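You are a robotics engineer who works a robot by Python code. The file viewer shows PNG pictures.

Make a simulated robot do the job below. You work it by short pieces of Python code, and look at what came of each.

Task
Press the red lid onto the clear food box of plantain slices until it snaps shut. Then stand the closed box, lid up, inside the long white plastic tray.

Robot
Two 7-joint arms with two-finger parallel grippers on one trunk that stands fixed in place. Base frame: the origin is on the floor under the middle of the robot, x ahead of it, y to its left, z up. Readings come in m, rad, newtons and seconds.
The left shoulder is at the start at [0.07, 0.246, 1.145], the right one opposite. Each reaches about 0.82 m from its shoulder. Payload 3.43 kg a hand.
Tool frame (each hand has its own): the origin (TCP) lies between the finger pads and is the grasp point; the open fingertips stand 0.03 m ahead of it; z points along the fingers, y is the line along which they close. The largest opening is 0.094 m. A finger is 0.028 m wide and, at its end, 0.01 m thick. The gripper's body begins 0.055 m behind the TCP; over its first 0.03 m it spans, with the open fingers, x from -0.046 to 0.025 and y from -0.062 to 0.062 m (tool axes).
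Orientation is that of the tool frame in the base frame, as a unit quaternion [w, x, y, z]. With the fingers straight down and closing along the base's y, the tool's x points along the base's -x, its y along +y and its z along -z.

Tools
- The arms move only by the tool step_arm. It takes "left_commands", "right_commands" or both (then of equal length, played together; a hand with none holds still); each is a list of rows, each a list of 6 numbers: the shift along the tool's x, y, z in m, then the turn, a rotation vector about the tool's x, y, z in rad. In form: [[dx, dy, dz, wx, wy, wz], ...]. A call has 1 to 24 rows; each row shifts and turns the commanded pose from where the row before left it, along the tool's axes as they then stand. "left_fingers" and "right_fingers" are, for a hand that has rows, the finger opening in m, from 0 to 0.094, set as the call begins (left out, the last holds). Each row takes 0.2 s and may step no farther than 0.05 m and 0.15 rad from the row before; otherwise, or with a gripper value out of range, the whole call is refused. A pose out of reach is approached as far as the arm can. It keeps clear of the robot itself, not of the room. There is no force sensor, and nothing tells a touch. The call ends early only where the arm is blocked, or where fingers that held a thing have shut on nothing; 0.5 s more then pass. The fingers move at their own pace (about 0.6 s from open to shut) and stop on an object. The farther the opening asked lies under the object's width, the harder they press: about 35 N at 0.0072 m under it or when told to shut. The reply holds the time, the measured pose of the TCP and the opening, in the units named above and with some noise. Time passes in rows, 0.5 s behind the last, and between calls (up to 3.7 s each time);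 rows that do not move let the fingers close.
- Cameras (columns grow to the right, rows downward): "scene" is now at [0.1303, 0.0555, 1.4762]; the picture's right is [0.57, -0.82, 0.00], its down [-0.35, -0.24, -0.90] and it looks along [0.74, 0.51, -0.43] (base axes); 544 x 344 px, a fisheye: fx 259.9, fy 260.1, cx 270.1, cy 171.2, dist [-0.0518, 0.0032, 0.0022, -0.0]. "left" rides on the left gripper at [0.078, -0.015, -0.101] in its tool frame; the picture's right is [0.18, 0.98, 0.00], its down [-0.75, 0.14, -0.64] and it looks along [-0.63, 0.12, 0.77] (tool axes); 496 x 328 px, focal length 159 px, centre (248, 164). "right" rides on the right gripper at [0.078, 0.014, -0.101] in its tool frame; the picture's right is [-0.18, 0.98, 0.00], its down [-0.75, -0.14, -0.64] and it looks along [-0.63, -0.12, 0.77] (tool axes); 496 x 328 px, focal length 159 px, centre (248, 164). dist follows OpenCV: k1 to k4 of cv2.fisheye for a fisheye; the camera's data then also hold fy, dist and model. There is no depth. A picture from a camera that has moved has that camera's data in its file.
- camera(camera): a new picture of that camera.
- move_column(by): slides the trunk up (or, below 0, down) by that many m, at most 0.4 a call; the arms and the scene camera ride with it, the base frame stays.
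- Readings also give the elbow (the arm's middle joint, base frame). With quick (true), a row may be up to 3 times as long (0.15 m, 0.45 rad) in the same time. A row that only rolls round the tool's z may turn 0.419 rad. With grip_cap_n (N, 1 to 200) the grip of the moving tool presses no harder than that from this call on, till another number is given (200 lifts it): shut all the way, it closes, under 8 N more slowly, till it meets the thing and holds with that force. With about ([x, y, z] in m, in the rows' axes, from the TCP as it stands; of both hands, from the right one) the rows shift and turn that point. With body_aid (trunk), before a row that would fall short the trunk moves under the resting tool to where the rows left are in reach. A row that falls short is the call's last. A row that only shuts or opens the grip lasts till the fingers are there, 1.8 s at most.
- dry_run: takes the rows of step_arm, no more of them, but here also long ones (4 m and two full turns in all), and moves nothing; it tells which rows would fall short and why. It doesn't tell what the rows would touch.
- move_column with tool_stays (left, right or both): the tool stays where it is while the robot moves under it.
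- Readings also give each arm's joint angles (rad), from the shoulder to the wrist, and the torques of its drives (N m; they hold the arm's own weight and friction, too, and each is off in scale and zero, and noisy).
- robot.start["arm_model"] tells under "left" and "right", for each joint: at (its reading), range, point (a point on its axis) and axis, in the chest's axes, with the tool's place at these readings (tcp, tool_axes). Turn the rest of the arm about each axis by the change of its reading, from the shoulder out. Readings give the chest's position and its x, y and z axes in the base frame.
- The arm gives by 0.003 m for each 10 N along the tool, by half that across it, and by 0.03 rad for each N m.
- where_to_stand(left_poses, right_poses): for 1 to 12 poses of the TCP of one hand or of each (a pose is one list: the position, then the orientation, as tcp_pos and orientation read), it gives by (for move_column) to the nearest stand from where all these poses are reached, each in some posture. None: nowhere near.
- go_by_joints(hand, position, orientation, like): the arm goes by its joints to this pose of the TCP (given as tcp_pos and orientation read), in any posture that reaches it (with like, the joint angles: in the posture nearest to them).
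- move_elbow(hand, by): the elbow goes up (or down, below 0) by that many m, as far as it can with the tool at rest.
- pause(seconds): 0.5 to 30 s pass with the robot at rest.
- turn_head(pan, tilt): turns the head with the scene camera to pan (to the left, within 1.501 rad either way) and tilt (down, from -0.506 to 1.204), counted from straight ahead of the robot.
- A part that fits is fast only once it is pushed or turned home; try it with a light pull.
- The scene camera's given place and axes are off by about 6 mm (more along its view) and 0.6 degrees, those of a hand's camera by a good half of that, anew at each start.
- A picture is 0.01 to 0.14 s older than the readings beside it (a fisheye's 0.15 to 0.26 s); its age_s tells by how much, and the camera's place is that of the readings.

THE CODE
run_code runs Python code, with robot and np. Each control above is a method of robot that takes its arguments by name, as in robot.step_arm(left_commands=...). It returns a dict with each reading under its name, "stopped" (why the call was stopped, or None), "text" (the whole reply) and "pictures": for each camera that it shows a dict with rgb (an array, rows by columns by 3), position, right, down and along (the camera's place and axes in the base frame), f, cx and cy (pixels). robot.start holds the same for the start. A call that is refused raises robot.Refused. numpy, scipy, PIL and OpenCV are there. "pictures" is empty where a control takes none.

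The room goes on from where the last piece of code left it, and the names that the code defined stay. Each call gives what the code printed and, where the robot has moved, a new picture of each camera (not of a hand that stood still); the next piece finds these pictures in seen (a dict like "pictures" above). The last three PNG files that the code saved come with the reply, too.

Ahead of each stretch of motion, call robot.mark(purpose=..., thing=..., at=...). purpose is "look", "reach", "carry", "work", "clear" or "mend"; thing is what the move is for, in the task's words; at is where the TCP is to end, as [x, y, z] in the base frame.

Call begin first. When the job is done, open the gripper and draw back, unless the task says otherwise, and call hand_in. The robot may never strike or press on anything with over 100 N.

Request:
begin()

```text
The code runs in /workdir/runs/start0.
time: 0.0
left_tcp_pos: [0.3641, 0.4616, 1.2145]
left_orientation: [0.0, 0.0, 1.0, 0.0]
left_width: 0.0939
left_joint angles: [2.876, -0.269, -0.939, 1.754, 0.913, -1.747, -0.421]
left_joint torques: [12.02, -2.97, -4.46, -5.18, 0.01, -0.02, 0.01]
left_elbow: [0.1632, 0.1952, 1.4169]
right_tcp_pos: [0.3533, 0.0581, 1.2414]
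right_orientation: [0.0, 0.0, 1.0, 0.0]
right_width: 0.094
right_joint angles: [2.67, 0.094, 1.222, 1.466, 2.042, 1.932, -2.597]
right_joint torques: [10.9, 5.89, 3.77, -6.27, -0.05, -0.17, 0.01]
right_elbow: [0.2121, -0.2461, 1.3991]
trunk travel left (down, up): [-0.725, 0.115]
chest position: [0.001, -0.0005, 1.1451]
chest axes: [[1.0, 0.0004, -0.0001], [-0.0004, 1.0, -0.0001], [0.0001, 0.0001, 1.0]]
head pan, tilt: [0.604, 0.443]
at 0 s; pictures: scene, right, left
```

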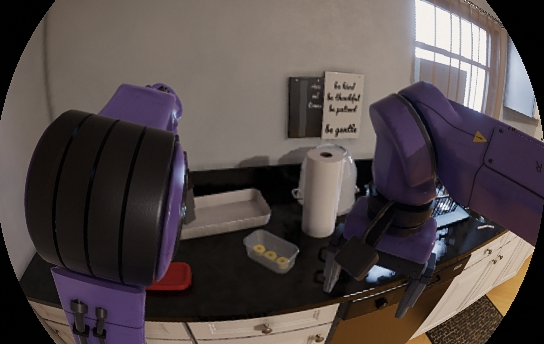

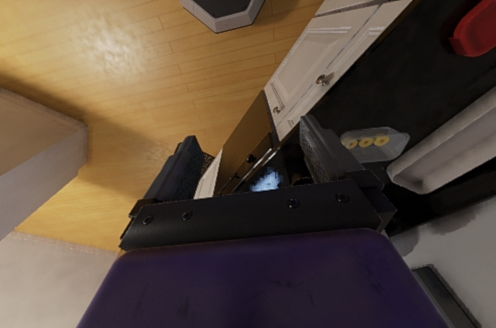

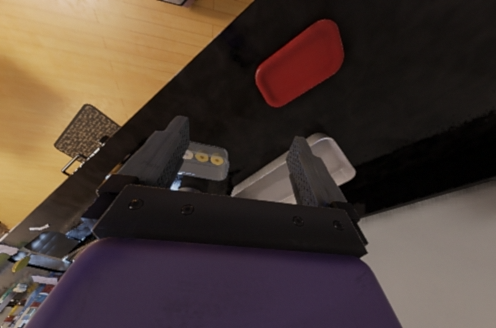

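```python
from PIL import Image
import cv2, json
S=robot.start
print(S.keys())
for k,v in S.items():
    if k not in('pictures',): print(k, v)
for n,p in S['pictures'].items():
    print(n,{k:v for k,v in p.items() if k!='rgb'})
    Image.fromarray(p['rgb']).resize((p['rgb'].shape[1]*3,p['rgb'].shape[0]*3),Image.LANCZOS).save(f'{n}0.png')
print([m for m in dir(robot) if not m.startswith('_')])
```

```text
dict_keys(['stopped', 'text', 'time', 'left_tcp_pos', 'left_orientation', 'left_width', 'left_joint angles', 'left_joint torques', 'left_elbow', 'right_tcp_pos', 'right_orientation', 'right_width', 'right_joint angles', 'right_joint torques', 'right_elbow', 'trunk travel left (down, up)', 'chest position', 'chest axes', 'head pan, tilt', 'pictures', 'arm_model'])
stopped None
text time: 0.0
left_tcp_pos: [0.3641, 0.4616, 1.2145]
left_orientation: [0.0, 0.0, 1.0, 0.0]
left_width: 0.0939
left_joint angles: [2.876, -0.269, -0.939, 1.754, 0.913, -1.747, -0.421]
left_joint torques: [12.02, -2.97, -4.46, -5.18, 0.01, -0.02, 0.01]
left_elbow: [0.1632, 0.1952, 1.4169]
right_tcp_pos: [0.3533, 0.0581, 1.2414]
right_orientation: [0.0, 0.0, 1.0, 0.0]
right_width: 0.094
right_joint angles: [2.67, 0.094, 1.222, 1.466, 2.042, 1.932, -2.597]
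right_joint torques: [10.9, 5.89, 3.77, -6.27, -0.05, -0.17, 0.01]
right_elbow: [0.2121, -0.2461, 1.3991]
trunk travel left (down, up): [-0.725, 0.115]
chest position: [0.001, -0.0005, 1.1451]
chest axes: [[1.0, 0.0004, -0.0001], [-0.0004, 1.0, -0.0001], [0.0001, 0.0001, 1.0]]
head pan, tilt: [0.604, 0.443]
time 0.0
left_tcp_pos [0.3641, 0.4616, 1.2145]
left_orientation [0.0, 0.0, 1.0, 0.0]
left_width 0.0939
left_joint angles [2.876, -0.269, -0.939, 1.754, 0.913, -1.747, -0.421]
left_joint torques [12.02, -2.97, -4.46, -5.18, 0.01, -0.02, 0.01]
left_elbow [0.1632, 0.1952, 1.4169]
right_tcp_pos [0.3533, 0.0581, 1.2414]
right_orientation [0.0, 0.0, 1.0, 0.0]
right_width 0.094
right_joint angles [2.67, 0.094, 1.222, 1.466, 2.042, 1.932, -2.597]
right_joint torques [10.9, 5.89, 3.77, -6.27, -0.05, -0.17, 0.01]
right_elbow [0.2121, -0.2461, 1.3991]
trunk travel left (down, up) [-0.725, 0.115]
chest position [0.001, -0.0005, 1.1451]
chest axes [[1.0, 0.0004, -0.0001], [-0.0004, 1.0, -0.0001], [0.0001, 0.0001, 1.0]]
head pan, tilt [0.604, 0.443]
arm_model {'left': {'at': [2.877, -0.26861, -0.93864, 1.75336, 0.91211, -1.7476, -0.42062], 'range': [[-1.15192, 2.96706], [-0.40143, 2.56563], [-2.56563, 2.56563], [0.03491, 2.51327], [-2.86234, 2.86234], [-2.86234, 2.86234], [-3.00197, 3.00197]], 'point': [[0.0699, 0.1769, 0.0001], [0.0699, 0.2461, 0.0001], [0.0918, 0.2231, 0.0809], [0.1615, 0.1924, 0.2711], [0.2332, 0.2758, 0.2859], [0.3629, 0.4608, 0.2592], [0.3629, 0.4608, 0.2042]], 'axis': [[0.0, -1.0, -0.0001], [-0.9652, 0.0, 0.2615], [-0.2521, 0.2654, -0.9306], [-0.7377, 0.5697, 0.3624], [-0.5701, -0.8131, 0.1177], [0.3535, -0.7907, 0.4999], [-0.0004, -0.0005, 1.0]], 'slides': [False, False, False, False, False, False, False], 'tcp': [0.3629, 0.4609, 0.0692], 'tool_axes': [[-1.0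, -0.0001, -0.0004], [-0.0001, 1.0, 0.0005], [0.0004, 0.0005, -1.0]]}, 'right': {'at': [2.66983, 0.09372, 1.22208, 1.4666, 2.04273, 1.93243, -2.59757], 'range': [[-1.15192, 2.96706], [-0.40143, 2.56563], [-2.56563, 2.56563], [0.03491, 2.51327], [-2.86234, 2.86234], [-2.86234, 2.86234], [-3.00197, 3.00197]], 'point': [[0.0699, -0.1772, 0.0001], [0.0699, -0.2464, 0.0], [0.1092, -0.2546, 0.0771], [0.2111, -0.2458, 0.2546], [0.265, -0.1529, 0.2827], [0.3536, 0.0566, 0.2863], [0.3536, 0.0566, 0.2313]], 'axis': [[0.0, -1.0, -0.0001], [0.8908, 0.0001, -0.4543], [0.4523, -0.0936, 0.8869], [-0.8227, 0.3401, 0.4555], [0.3895, 0.9209, 0.0159], [-0.4485, 0.7414, -0.4992], [-0.0004, 0.0011, -1.0]], 'slides': [False, False, False, False, False, False, False], 'tcp': [0.3535, 0.0568, 0.0963], 'tool_axes': [[-1.0, -0.0001, 0.0004], [-0.0001, 1.0, 0.0011], [-0.0004, 0.0011, -1.0]]}}
scene {'position': array([0.1303, 0.0555, 1.4762]), 'right': array([ 0.5679, -0.8231,  0.    ]), 'down': array([-0.3527, -0.2434, -0.9035]), 'along': array([ 0.7437,  0.5131, -0.4285]), 'f': 259.9, 'cx': 270.1, 'cy': 171.2, 'fy': 260.1, 'dist': array([-0.0518,  0.0032,  0.0022, -0.    ]), 'model': 'fisheye', 'age_s': 0.197}
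right {'position': array([0.2761, 0.072 , 1.3423]), 'right': array([1.831e-01, 9.831e-01, 4.000e-04]), 'down': array([ 0.7544, -0.1408,  0.641 ]), 'along': array([ 0.6303, -0.1171, -0.7675]), 'f': 159.3, 'cx': 248.0, 'cy': 164.0, 'age_s': 0.037}
left {'position': array([0.2866, 0.4467, 1.3148]), 'right': array([-1.853e-01,  9.827e-01,  7.000e-04]), 'down': array([0.7534, 0.1415, 0.6421]), 'along': array([ 0.6309,  0.1196, -0.7666]), 'f': 159.3, 'cx': 248.0, 'cy': 164.0, 'age_s': 0.029}
['Refused', 'start']
at 0 s; pictures: scene0.png, right0.png, left0.png
```

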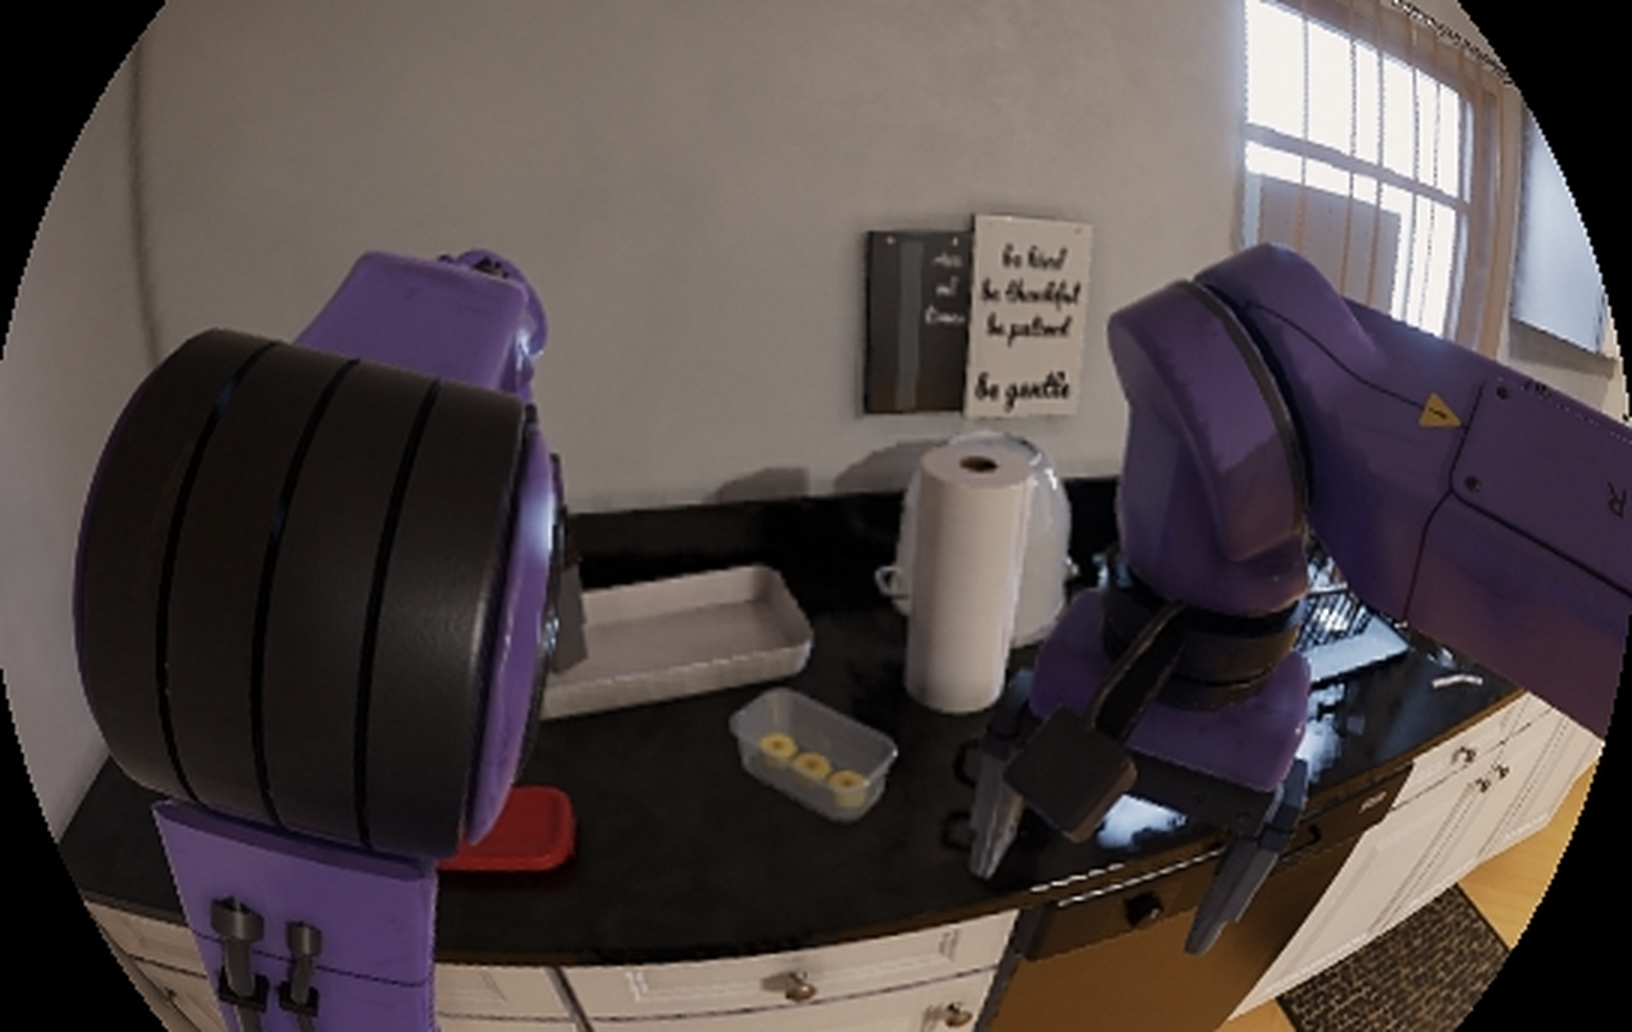

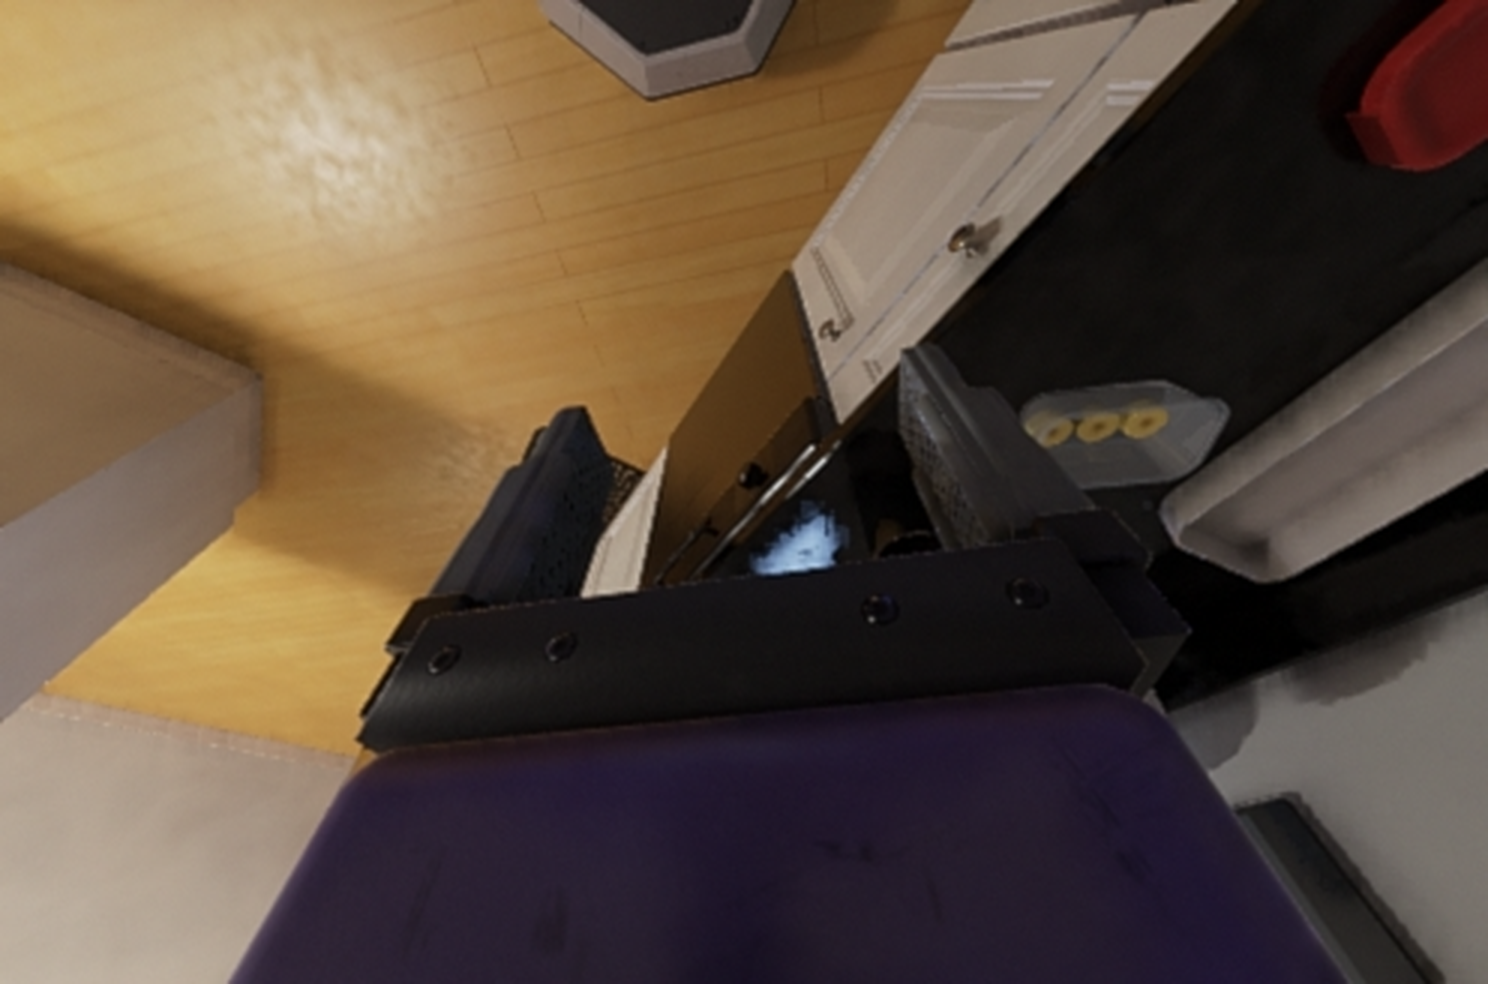

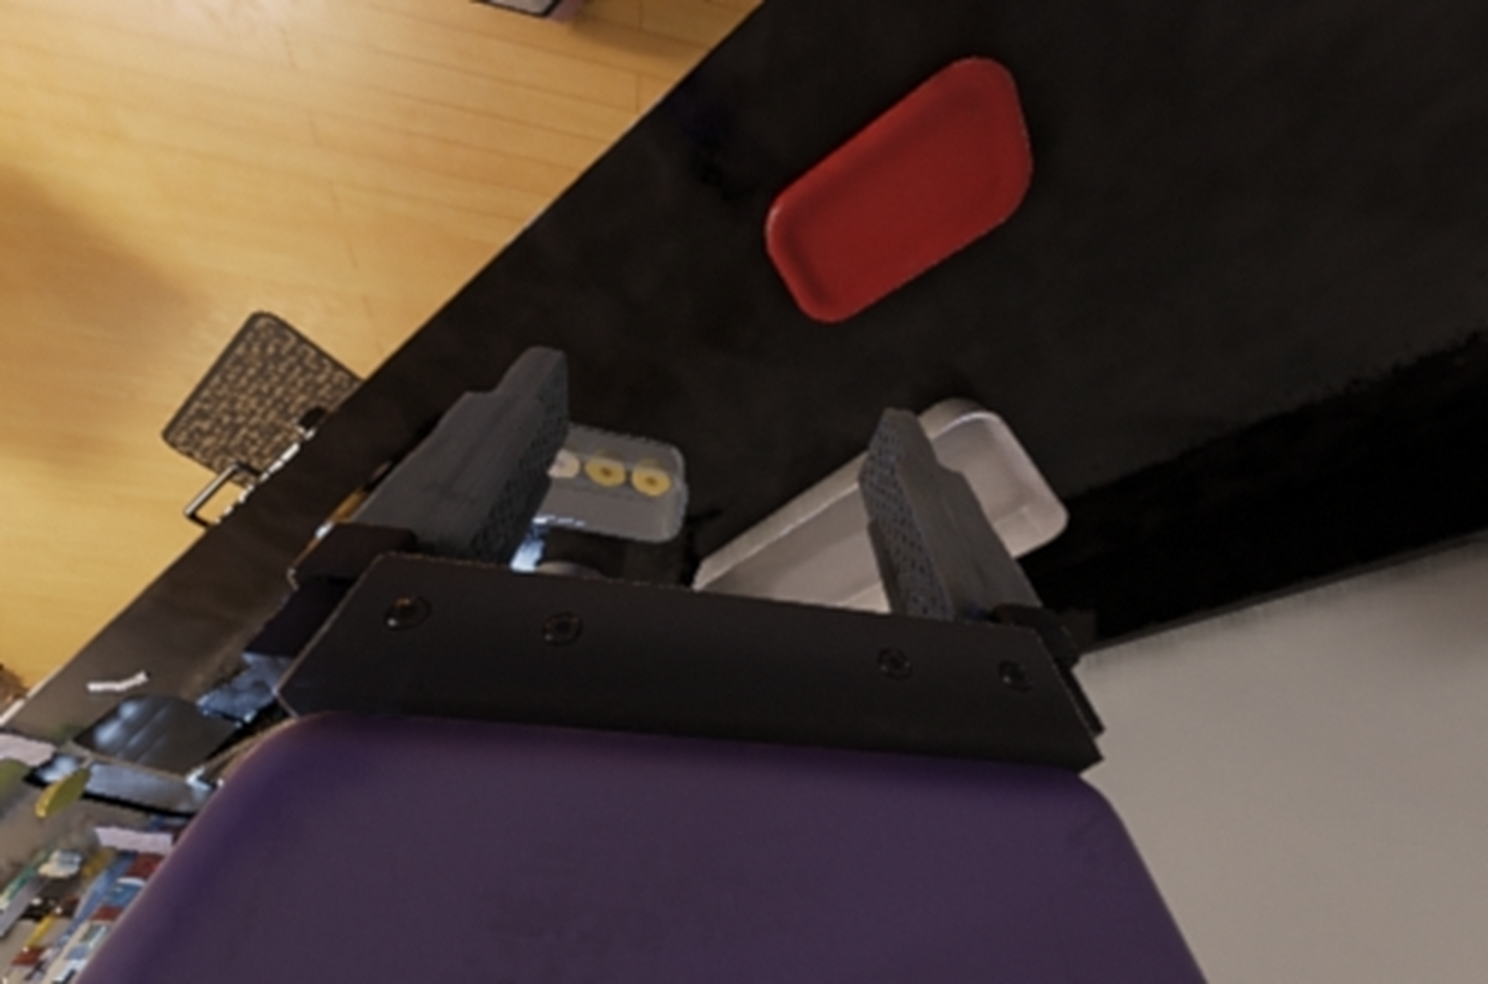

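```python
from scipy.spatial.transform import Rotation as Rot
from scipy.optimize import least_squares
def ray(p,uv):
    uv=np.atleast_2d(np.array(uv,float))
    if p.get('model')=='fisheye':
        K=np.array([[p['f'],0,p['cx']],[0,p['fy'],p['cy']],[0,0,1]])
        n=cv2.fisheye.undistortPoints(uv.reshape(-1,1,2),K,np.array(p['dist'],float)).reshape(-1,2)
    else:
        n=(uv-[p['cx'],p['cy']])/p['f']
    d=n[:,:1]*p['right']+n[:,1:]*p['down']+p['along']
    return d/np.linalg.norm(d,axis=1,keepdims=True)
def proj(p,X):
    X=np.atleast_2d(np.array(X,float))-p['position']
    c=np.stack([X@p['right'],X@p['down'],X@p['along']],1)
    if p.get('model')=='fisheye':
        r=np.hypot(c[:,0],c[:,1]); th=np.arctan2(r,c[:,2]); k=p['dist']
        td=th*(1+k[0]*th**2+k[1]*th**4+k[2]*th**6+k[3]*th**8)
        s=td/np.maximum(r,1e-9)
        return np.stack([p['cx']+p['f']*c[:,0]*s,p['cy']+p['fy']*c[:,1]*s],1)
    return np.stack([p['cx']+p['f']*c[:,0]/c[:,2],p['cy']+p['f']*c[:,1]/c[:,2]],1)
def onz(p,uv,z):
    d=ray(p,uv); t=(z-p['position'][2])/d[:,2]
    return p['position']+d*t[:,None]
def tri(obs):
    A=np.zeros((3,3));b=np.zeros(3)
    for p,uv in obs:
        d=ray(p,uv)[0];M=np.eye(3)-np.outer(d,d);A+=M;b+=M@p['position']
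    X=np.linalg.solve(A,b)
    return X,[np.round(proj(p,X)[0]-uv,1) for p,uv in obs]
def avgpic(name,n=6):
    ps=[robot.camera(camera=name)['pictures'][name] for _ in range(n)]
    q=dict(ps[-1]); q['rgb']=np.mean([p['rgb'].astype(float) for p in ps],0)
    for k in('position','right','down','along'): q[k]=np.mean([p[k] for p in ps],0)
    return q
def crop(p,box,s,fn,gamma=1.0,pts=None,lines=None,grid=10):
    x0,y0,x1,y1=box
    im=np.clip(p['rgb'][y0:y1,x0:x1].astype(float)/255,0,1)**gamma*255
    im=cv2.resize(im.astype(np.float32),None,fx=s,fy=s,interpolation=cv2.INTER_CUBIC)
    im=np.ascontiguousarray(np.clip(im,0,255).astype(np.uint8))
    f=lambda u,v:(int(round((u-x0+.5)*s-.5)),int(round((v-y0+.5)*s-.5)))
    if grid:
        for u in range((x0//grid+1)*grid,x1,grid):
            cv2.line(im,(f(u,0)[0],0),(f(u,0)[0],8),(0,255,0),1);cv2.putText(im,str(u),(f(u,0)[0]-12,20),0,.4,(0,255,0),1)
        for v in range((y0//grid+1)*grid,y1,grid):
            cv2.line(im,(0,f(0,v)[1]),(8,f(0,v)[1]),(0,255,0),1);cv2.putText(im,str(v),(10,f(0,v)[1]+4),0,.4,(0,255,0),1)
    if pts is not None:
        for u,v in pts: cv2.circle(im,f(u,v),2,(0,255,255),-1)
    if lines is not None:
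        cols=[(0,255,0),(0,200,255),(255,255,0),(255,0,255)]
        for i,L in enumerate(lines):
            cv2.polylines(im,[np.array([f(u,v) for u,v in L],np.int32)],True,cols[i%4],1,cv2.LINE_AA)
    Image.fromarray(im).save(fn)
P0={n:avgpic(n) for n in('scene','left','right')}
crop(P0['scene'],(170,175,320,290),9,'a.png',0.7)
crop(P0['left'],(160,10,370,210),6,'b.png',0.7)
crop(P0['right'],(320,0,496,205),6,'c.png',0.7)
```

```text
at 0 s; pictures: a.png, b.png, c.png
```

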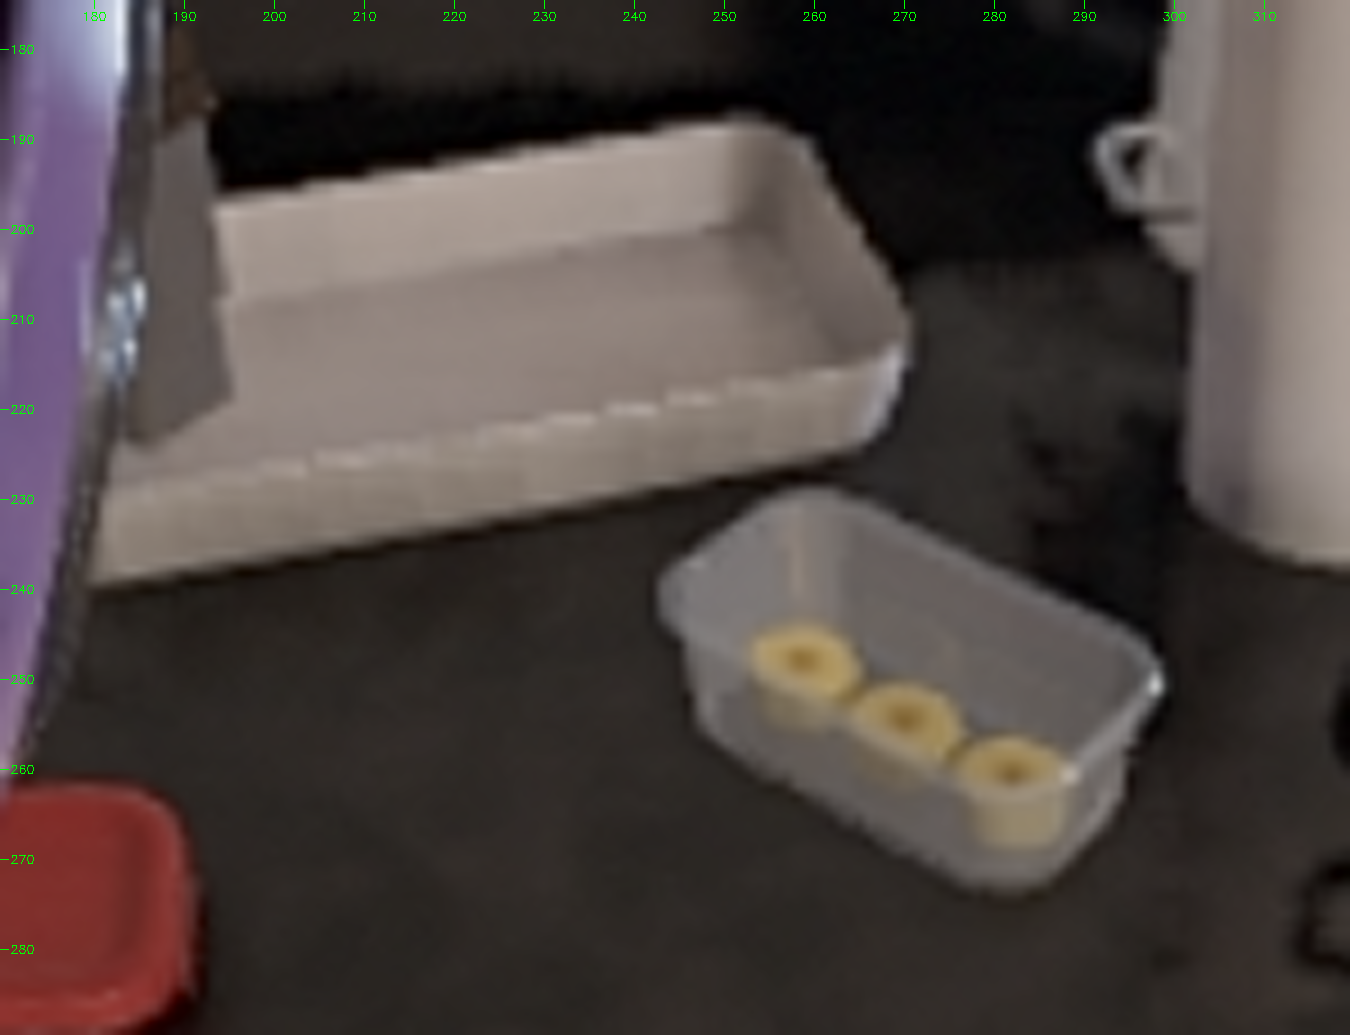

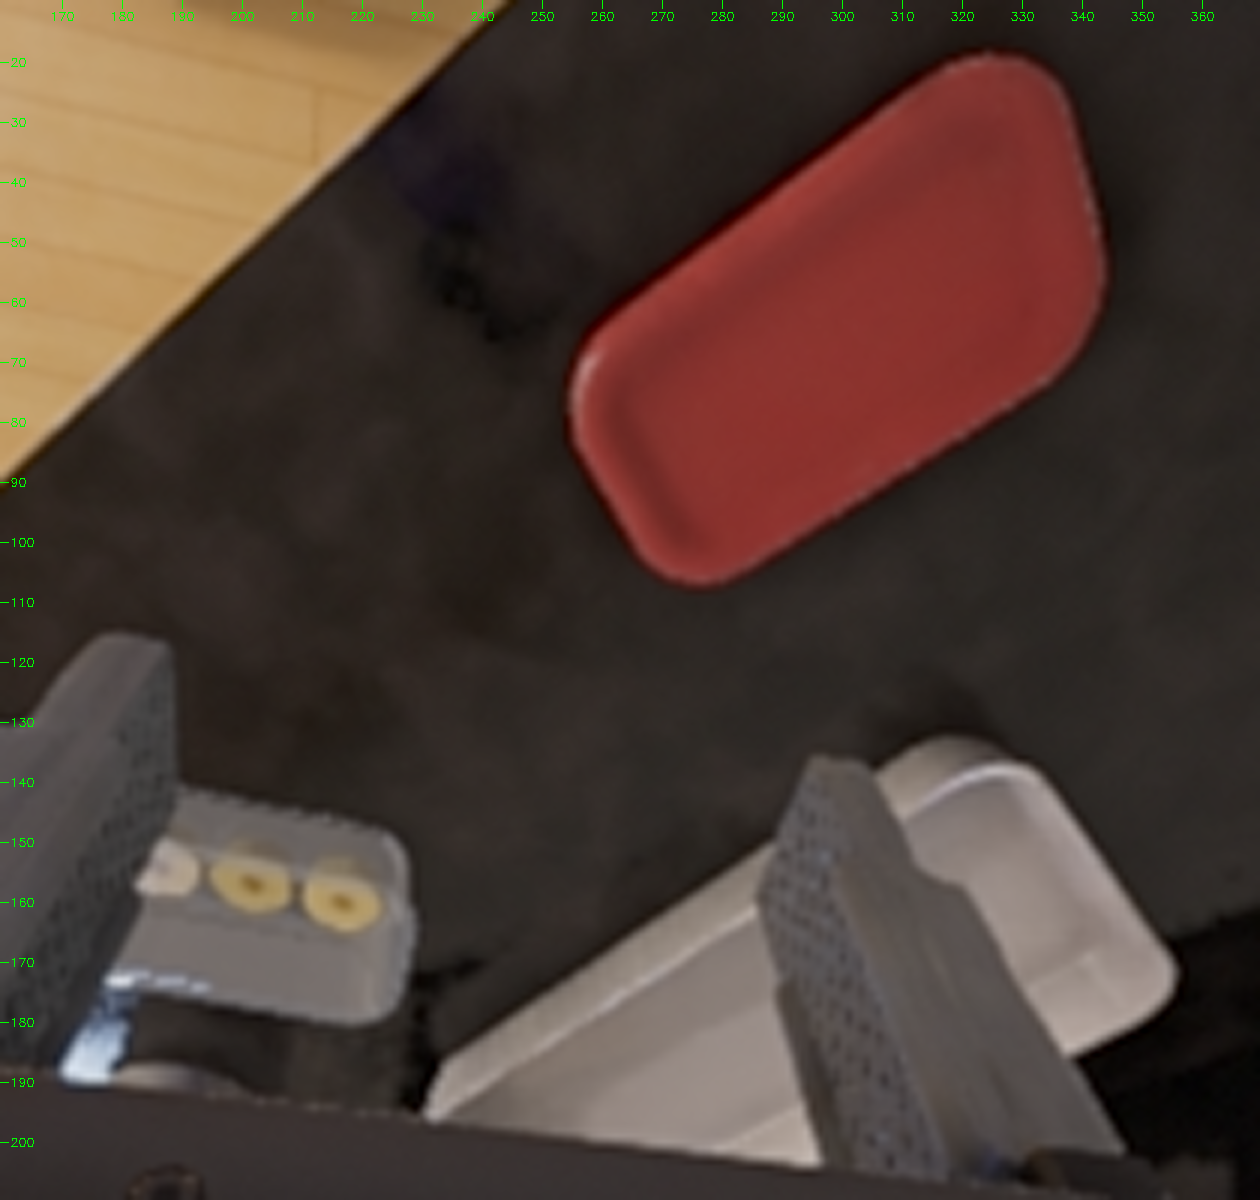

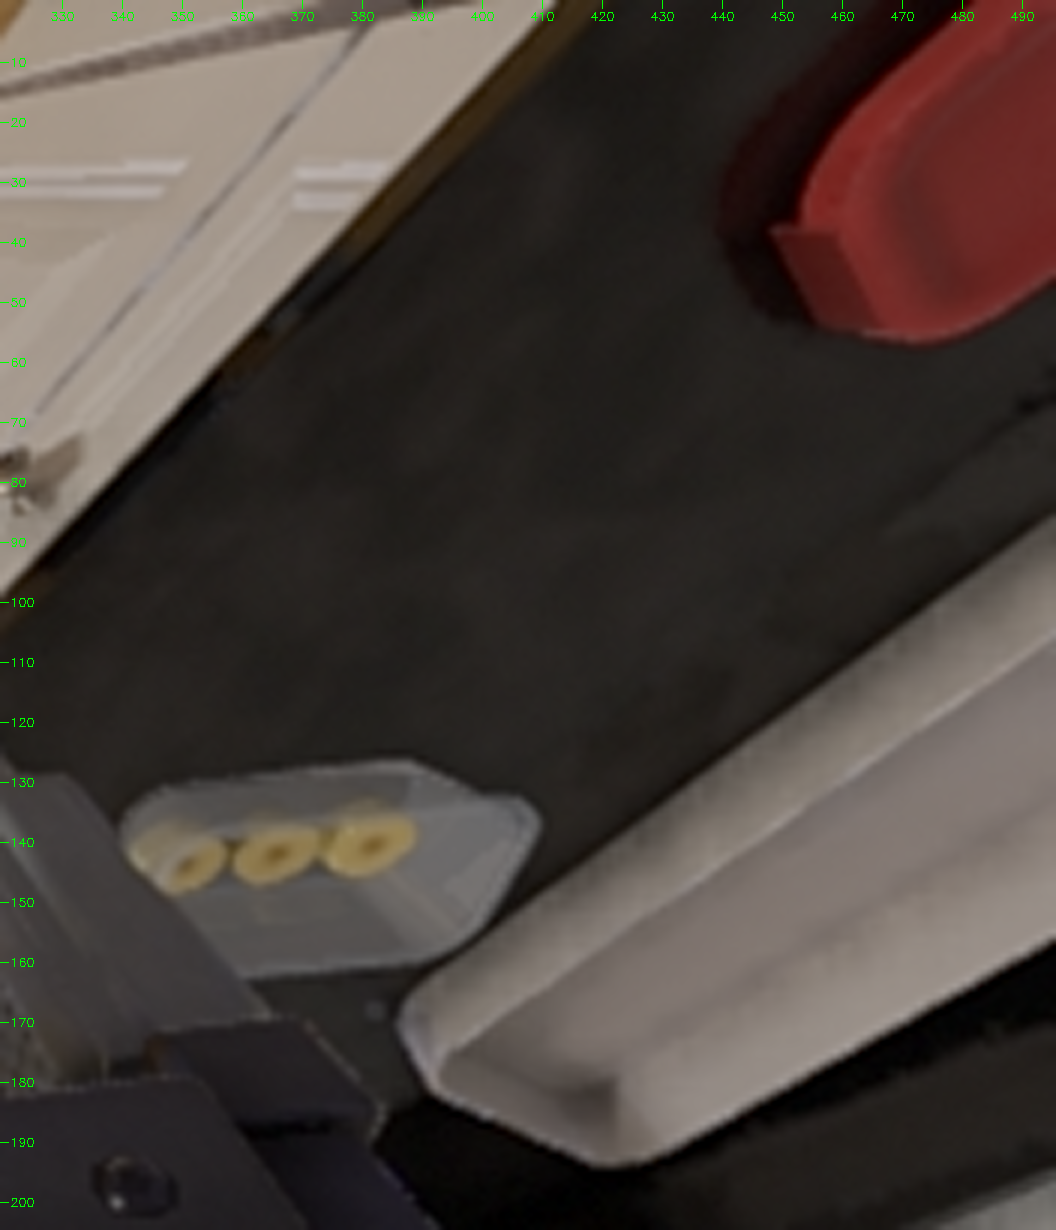

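```python
def c2p(x,y,box,s): return ((x+.5)/s-.5+box[0],(y+.5)/s-.5+box[1])
bs,bl,br=(170,175),(160,10),(320,0)
sl=[[(P0['scene'],c2p(803,659,bs,9)),(P0['left'],c2p(343,902,bl,6)),(P0['right'],c2p(373,846,br,6))],
[(P0['scene'],c2p(905,719,bs,9)),(P0['left'],c2p(253,884,bl,6)),(P0['right'],c2p(278,855,br,6))],
[(P0['scene'],c2p(1012,773,bs,9)),(P0['left'],c2p(160,869,bl,6)),(P0['right'],c2p(187,865,br,6))]]
for o in sl:
    print(tri(o), tri(o[1:])[0], tri(o[:2])[0])
def topview(p,z,xr,yr,res=0.0005,gamma=.7):
    xs=np.arange(xr[1],xr[0],-res); ys=np.arange(yr[1],yr[0],-res)
    X,Y=np.meshgrid(xs,ys,indexing='ij')
    uv=proj(p,np.stack([X.ravel(),Y.ravel(),np.full(X.size,z)],1)).reshape(X.shape+(2,)).astype(np.float32)
    im=cv2.remap(p['rgb'].astype(np.float32),uv[...,0],uv[...,1],cv2.INTER_CUBIC)
    im=np.ascontiguousarray((np.clip(im/255,0,1)**gamma*255).astype(np.uint8))
    for x in np.arange(np.ceil(xr[0]*20)/20,xr[1],.05):
        r=int((xr[1]-x)/res); cv2.line(im,(0,r),(im.shape[1],r),(0,120,0),1); cv2.putText(im,'%.2f'%x,(2,r-2),0,.4,(0,255,0),1)
    for y in np.arange(np.ceil(yr[0]*20)/20,yr[1],.05):
        c=int((yr[1]-y)/res); cv2.line(im,(c,0),(c,im.shape[0]),(0,120,0),1); cv2.putText(im,'%.2f'%y,(c+2,12),0,.4,(0,255,0),1)
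    return im
for n,fn in zip(('scene','left','right'),'abc'):
    Image.fromarray(topview(P0[n],0.93,(0.15,0.95),(0.05,0.95),0.0008)).save(fn+'.png')
```

```text
(array([0.58891547, 0.4109835 , 0.94628225]), [array([0.6, 0.5]), array([ 0.2, -0.6]), array([1. , 0.8])]) [0.59028761 0.41040008 0.94404572] [0.58690321 0.41106817 0.95073872]
(array([0.58594432, 0.36742591, 0.94547272]), [array([0.7, 0.2]), array([ 0.2, -0.8]), array([0.9, 0.6])]) [0.58746518 0.36667983 0.94372887] [0.58421637 0.36787385 0.94924028]
(array([0.58306397, 0.32432163, 0.94698601]), [array([0.8, 0.2]), array([ 0.2, -1. ]), array([0.9, 0.7])]) [0.58470851 0.32337422 0.94529013] [0.58162185 0.32512718 0.95062932]
at 0 s; pictures: a.png, b.png, c.png
```

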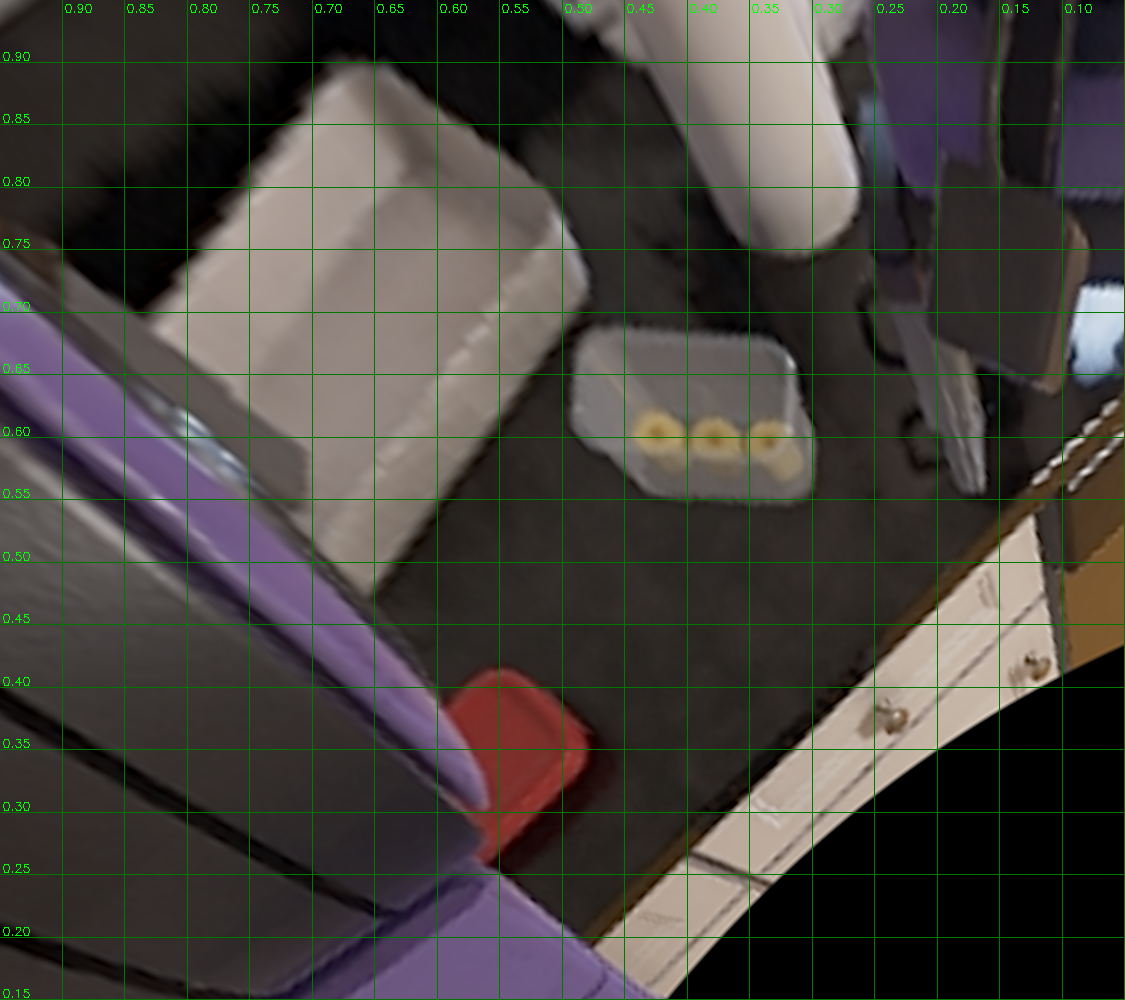

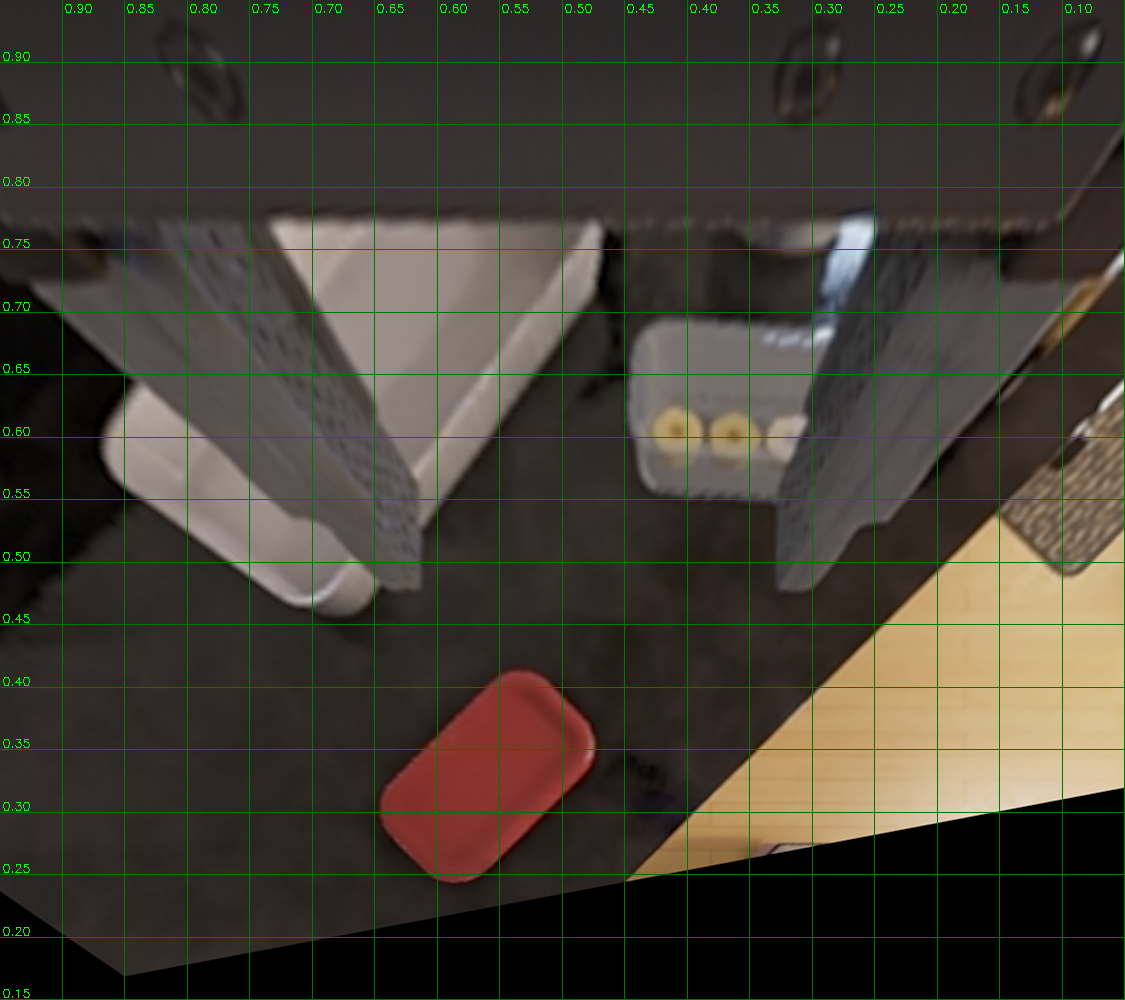

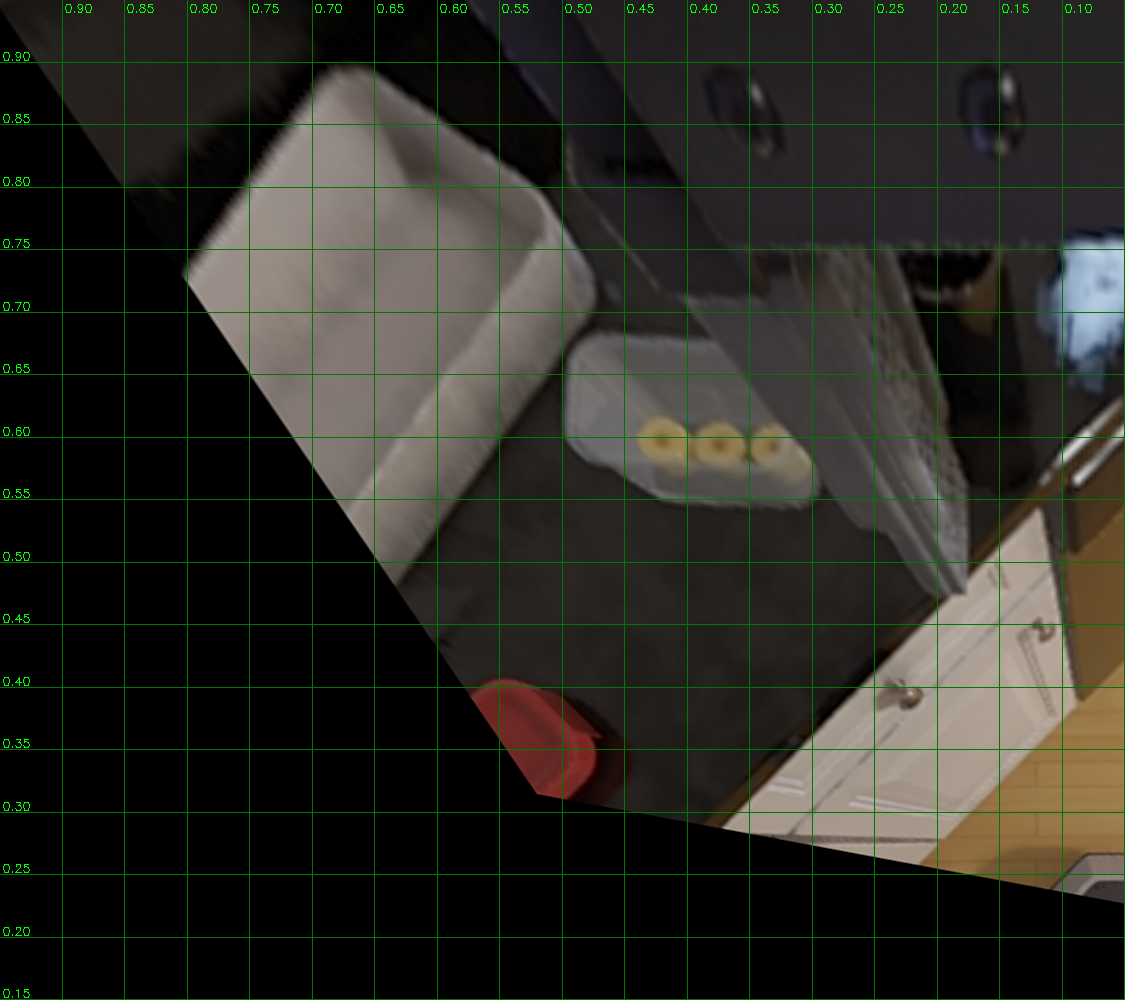

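```python
from scipy.ndimage import map_coordinates
def rrect(cx,cy,yaw,L,W,r,z,n=10,ns=8):
    pts=[]
    cs=[(L/2-r,W/2-r),(-L/2+r,W/2-r),(-L/2+r,-W/2+r),(L/2-r,-W/2+r)]
    for i,(a,b) in enumerate(cs):
        arc=[(a+r*np.cos(t),b+r*np.sin(t)) for t in np.linspace(i*np.pi/2,(i+1)*np.pi/2,n)]
        pts+=arc
        a2,b2=cs[(i+1)%4]; t=(i+1)*np.pi/2; e=np.array((a2+r*np.cos(t),b2+r*np.sin(t))); s=np.array(arc[-1])
        pts+=[tuple(s+(e-s)*k/(ns+1)) for k in range(1,ns+1)]
    pts=np.array(pts); c,s=np.cos(yaw),np.sin(yaw)
    return np.stack([cx+c*pts[:,0]-s*pts[:,1],cy+s*pts[:,0]+c*pts[:,1],np.full(len(pts),z)],1)
def sdrr(P,cx,cy,yaw,L,W,r):
    c,s=np.cos(yaw),np.sin(yaw); d=P[:,:2]-[cx,cy]
    q=np.abs(np.stack([c*d[:,0]+s*d[:,1],-s*d[:,0]+c*d[:,1]],1))-[L/2-r,W/2-r]
    return np.linalg.norm(np.maximum(q,0),axis=1)+np.minimum(q.max(1),0)-r
def redcontour(p,s=6,thr=None,box=None):
    im=p['rgb'].astype(np.float32); red=im[...,0]-0.5*(im[...,1]+im[...,2]) - 1.5*np.abs(im[...,1]-im[...,2])
    if box is not None:
        m=np.zeros_like(red); m[box[1]:box[3],box[0]:box[2]]=1; red=red*m
    big=cv2.resize(red,None,fx=s,fy=s,interpolation=cv2.INTER_CUBIC)
    if thr is None: thr=0.5*np.median(red[red>35])
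    cs,_=cv2.findContours((big>thr).astype(np.uint8),cv2.RETR_EXTERNAL,cv2.CHAIN_APPROX_NONE)
    c=max(cs,key=cv2.contourArea)[:,0,:].astype(float)
    return (c+.5)/s-.5
cl=redcontour(P0['left'],box=(245,5,360,120))
for z in(0.92,0.93,0.94,0.95):
    W=onz(P0['left'],cl,z)
    r=least_squares(lambda q:sdrr(W,*q),[0.33,0.56,-0.8,0.17,0.095,0.02],loss='soft_l1',f_scale=0.001)
    print(z,np.round(r.x,4),np.std(r.fun))
crop(P0['scene'],(130,245,210,305),14,'a.png',0.6)
crop(P0['left'],(245,10,355,115),10,'b.png',0.6,lines=[cl])
crop(P0['right'],(425,0,496,70),14,'c.png',0.6)
```

```text
0.92 [ 0.3297  0.5624 -0.7974  0.1803  0.1074  0.0354] 0.0005028408019392201
0.93 [ 0.3286  0.5594 -0.7974  0.1757  0.1047  0.0345] 0.0004900828485320622
0.94 [ 0.3275  0.5565 -0.7974  0.1712  0.102   0.0336] 0.0004773270046717964
0.95 [ 0.3264  0.5536 -0.7974  0.1666  0.0993  0.0327] 0.0004645732295525573
at 0 s; pictures: a.png, b.png, c.png
```

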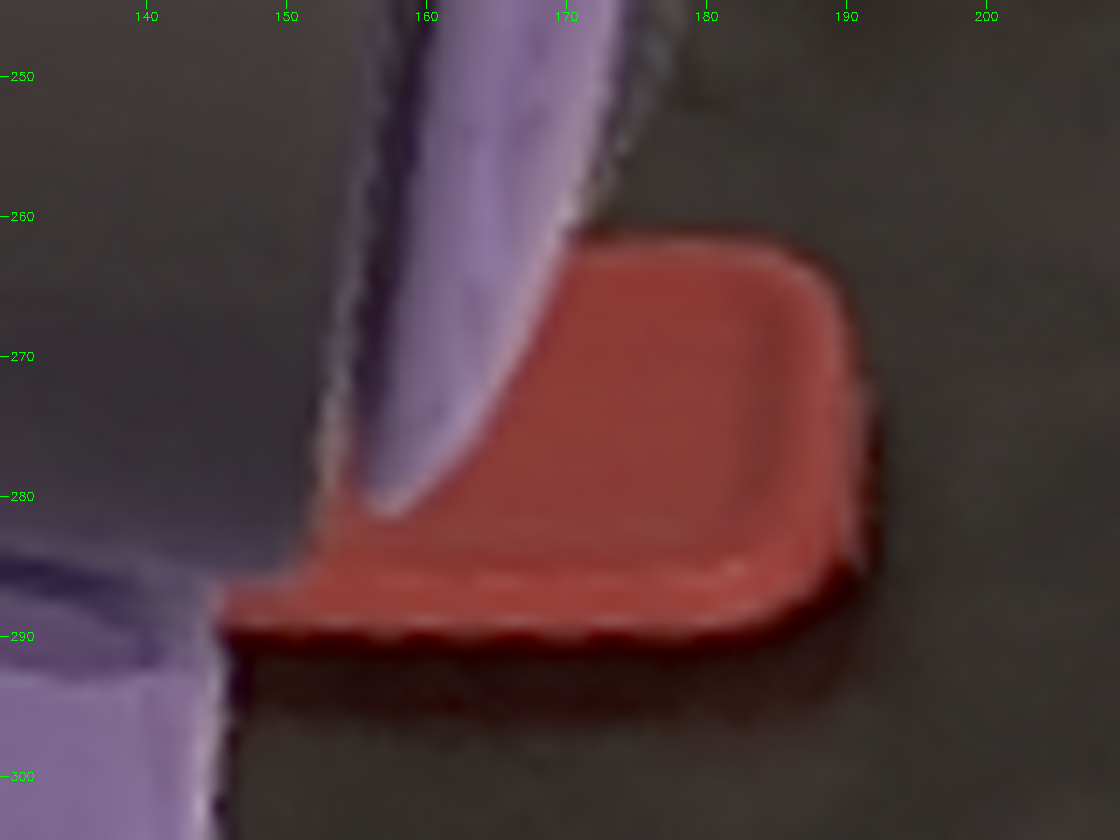

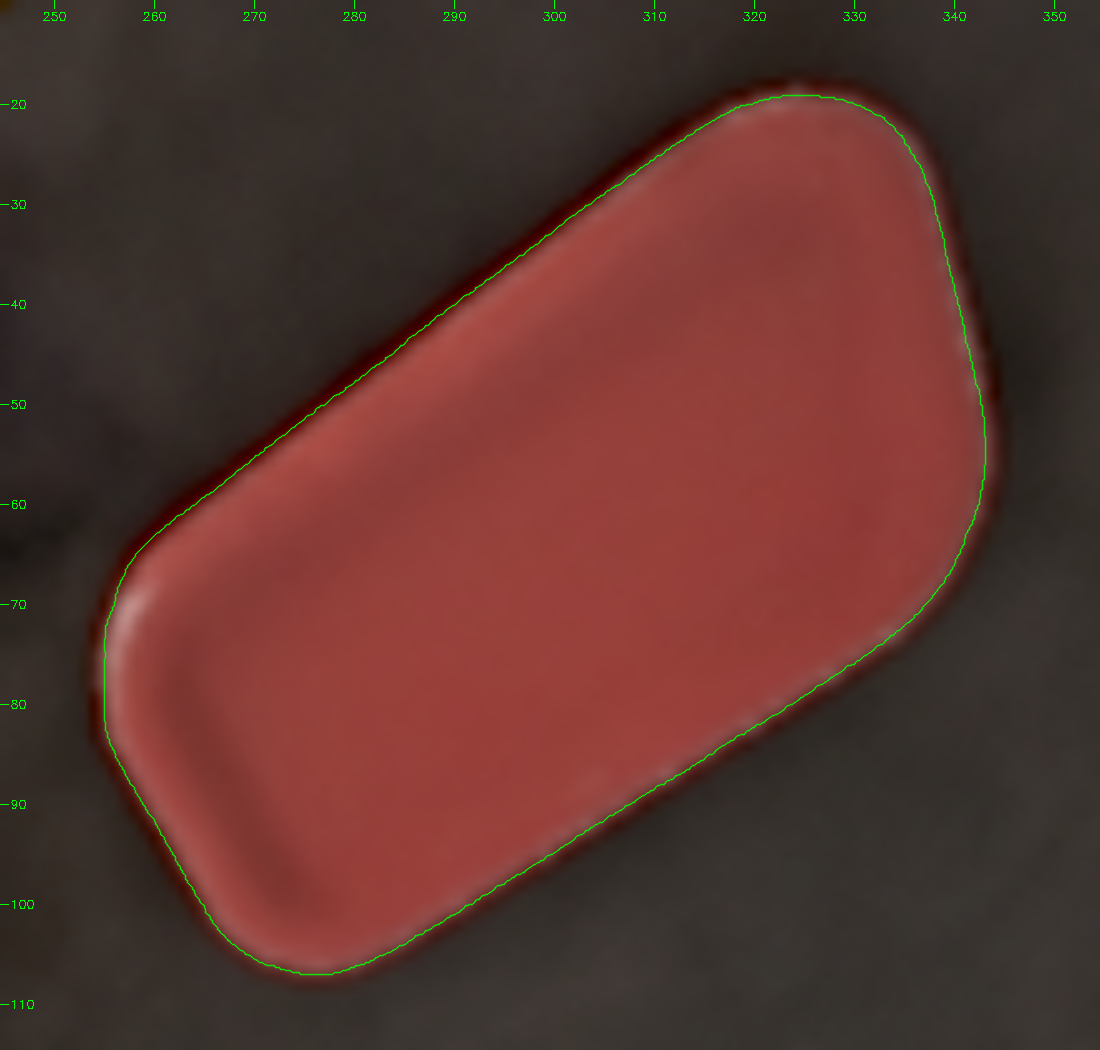

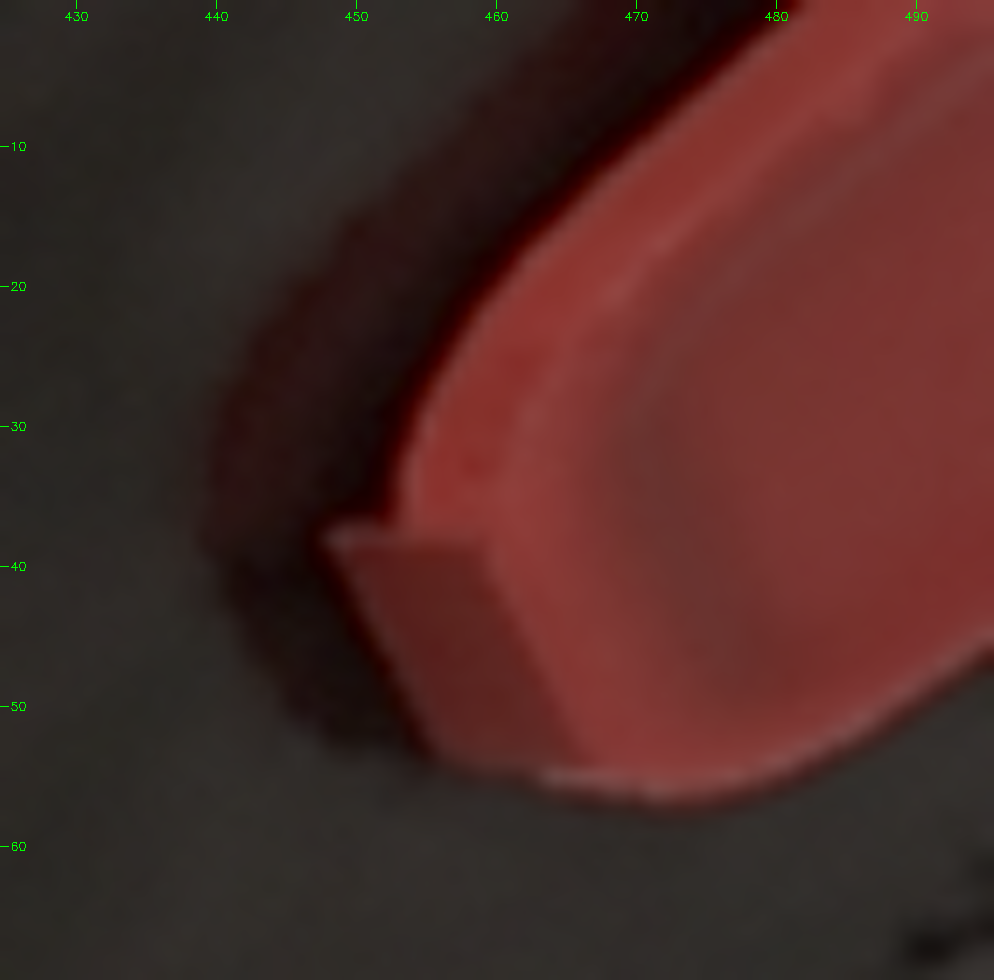

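```python
crop(P0['scene'],(235,220,305,280),16,'a.png',0.8,grid=5)
crop(P0['left'],(170,130,240,190),16,'b.png',0.8,grid=5)
crop(P0['right'],(335,118,415,170),16,'c.png',0.8,grid=5)
for z in (0.91,0.92,0.93,0.94,0.95):
    W=onz(P0['left'],cl,z)
    r=least_squares(lambda q:sdrr(W,*q),[0.33,0.56,-0.8,0.17,0.095,0.02],loss='soft_l1',f_scale=0.001).x
    u=np.array([np.cos(r[2]),np.sin(r[2])]);n=np.array([-u[1],u[0]])
    T=onz(P0['right'],[(447.5,37.7),(455.5,54),(459.3,38),(467,54)],z)
    print(z,'end',r[:2]@u+r[3]/2,'mid n',r[:2]@n,'tab u',np.round(T[:,:2]@u,4),'n',np.round(T[:,:2]@n,4))
```

```text
0.91 end -0.08099783374578608 mid n 0.6315803603014007 tab u [-0.094  -0.0942 -0.1083 -0.109 ] n [0.6016 0.6516 0.6227 0.6727]
0.92 end -0.081949739327457 mid n 0.6287527019439278 tab u [-0.0886 -0.0887 -0.1026 -0.1032] n [0.5934 0.6422 0.6141 0.6628]
0.93 end -0.08290147310643477 mid n 0.62592506836265 tab u [-0.0831 -0.0833 -0.0968 -0.0975] n [0.5852 0.6329 0.6054 0.653 ]
0.94 end -0.08385302535978739 mid n 0.6230974610629512 tab u [-0.0777 -0.0778 -0.091  -0.0917] n [0.577  0.6235 0.5967 0.6432]
0.95 end -0.08480442042517133 mid n 0.6202698740077801 tab u [-0.0723 -0.0724 -0.0852 -0.0859] n [0.5688 0.6142 0.5881 0.6334]
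at 0 s; pictures: a.png, b.png, c.png
```

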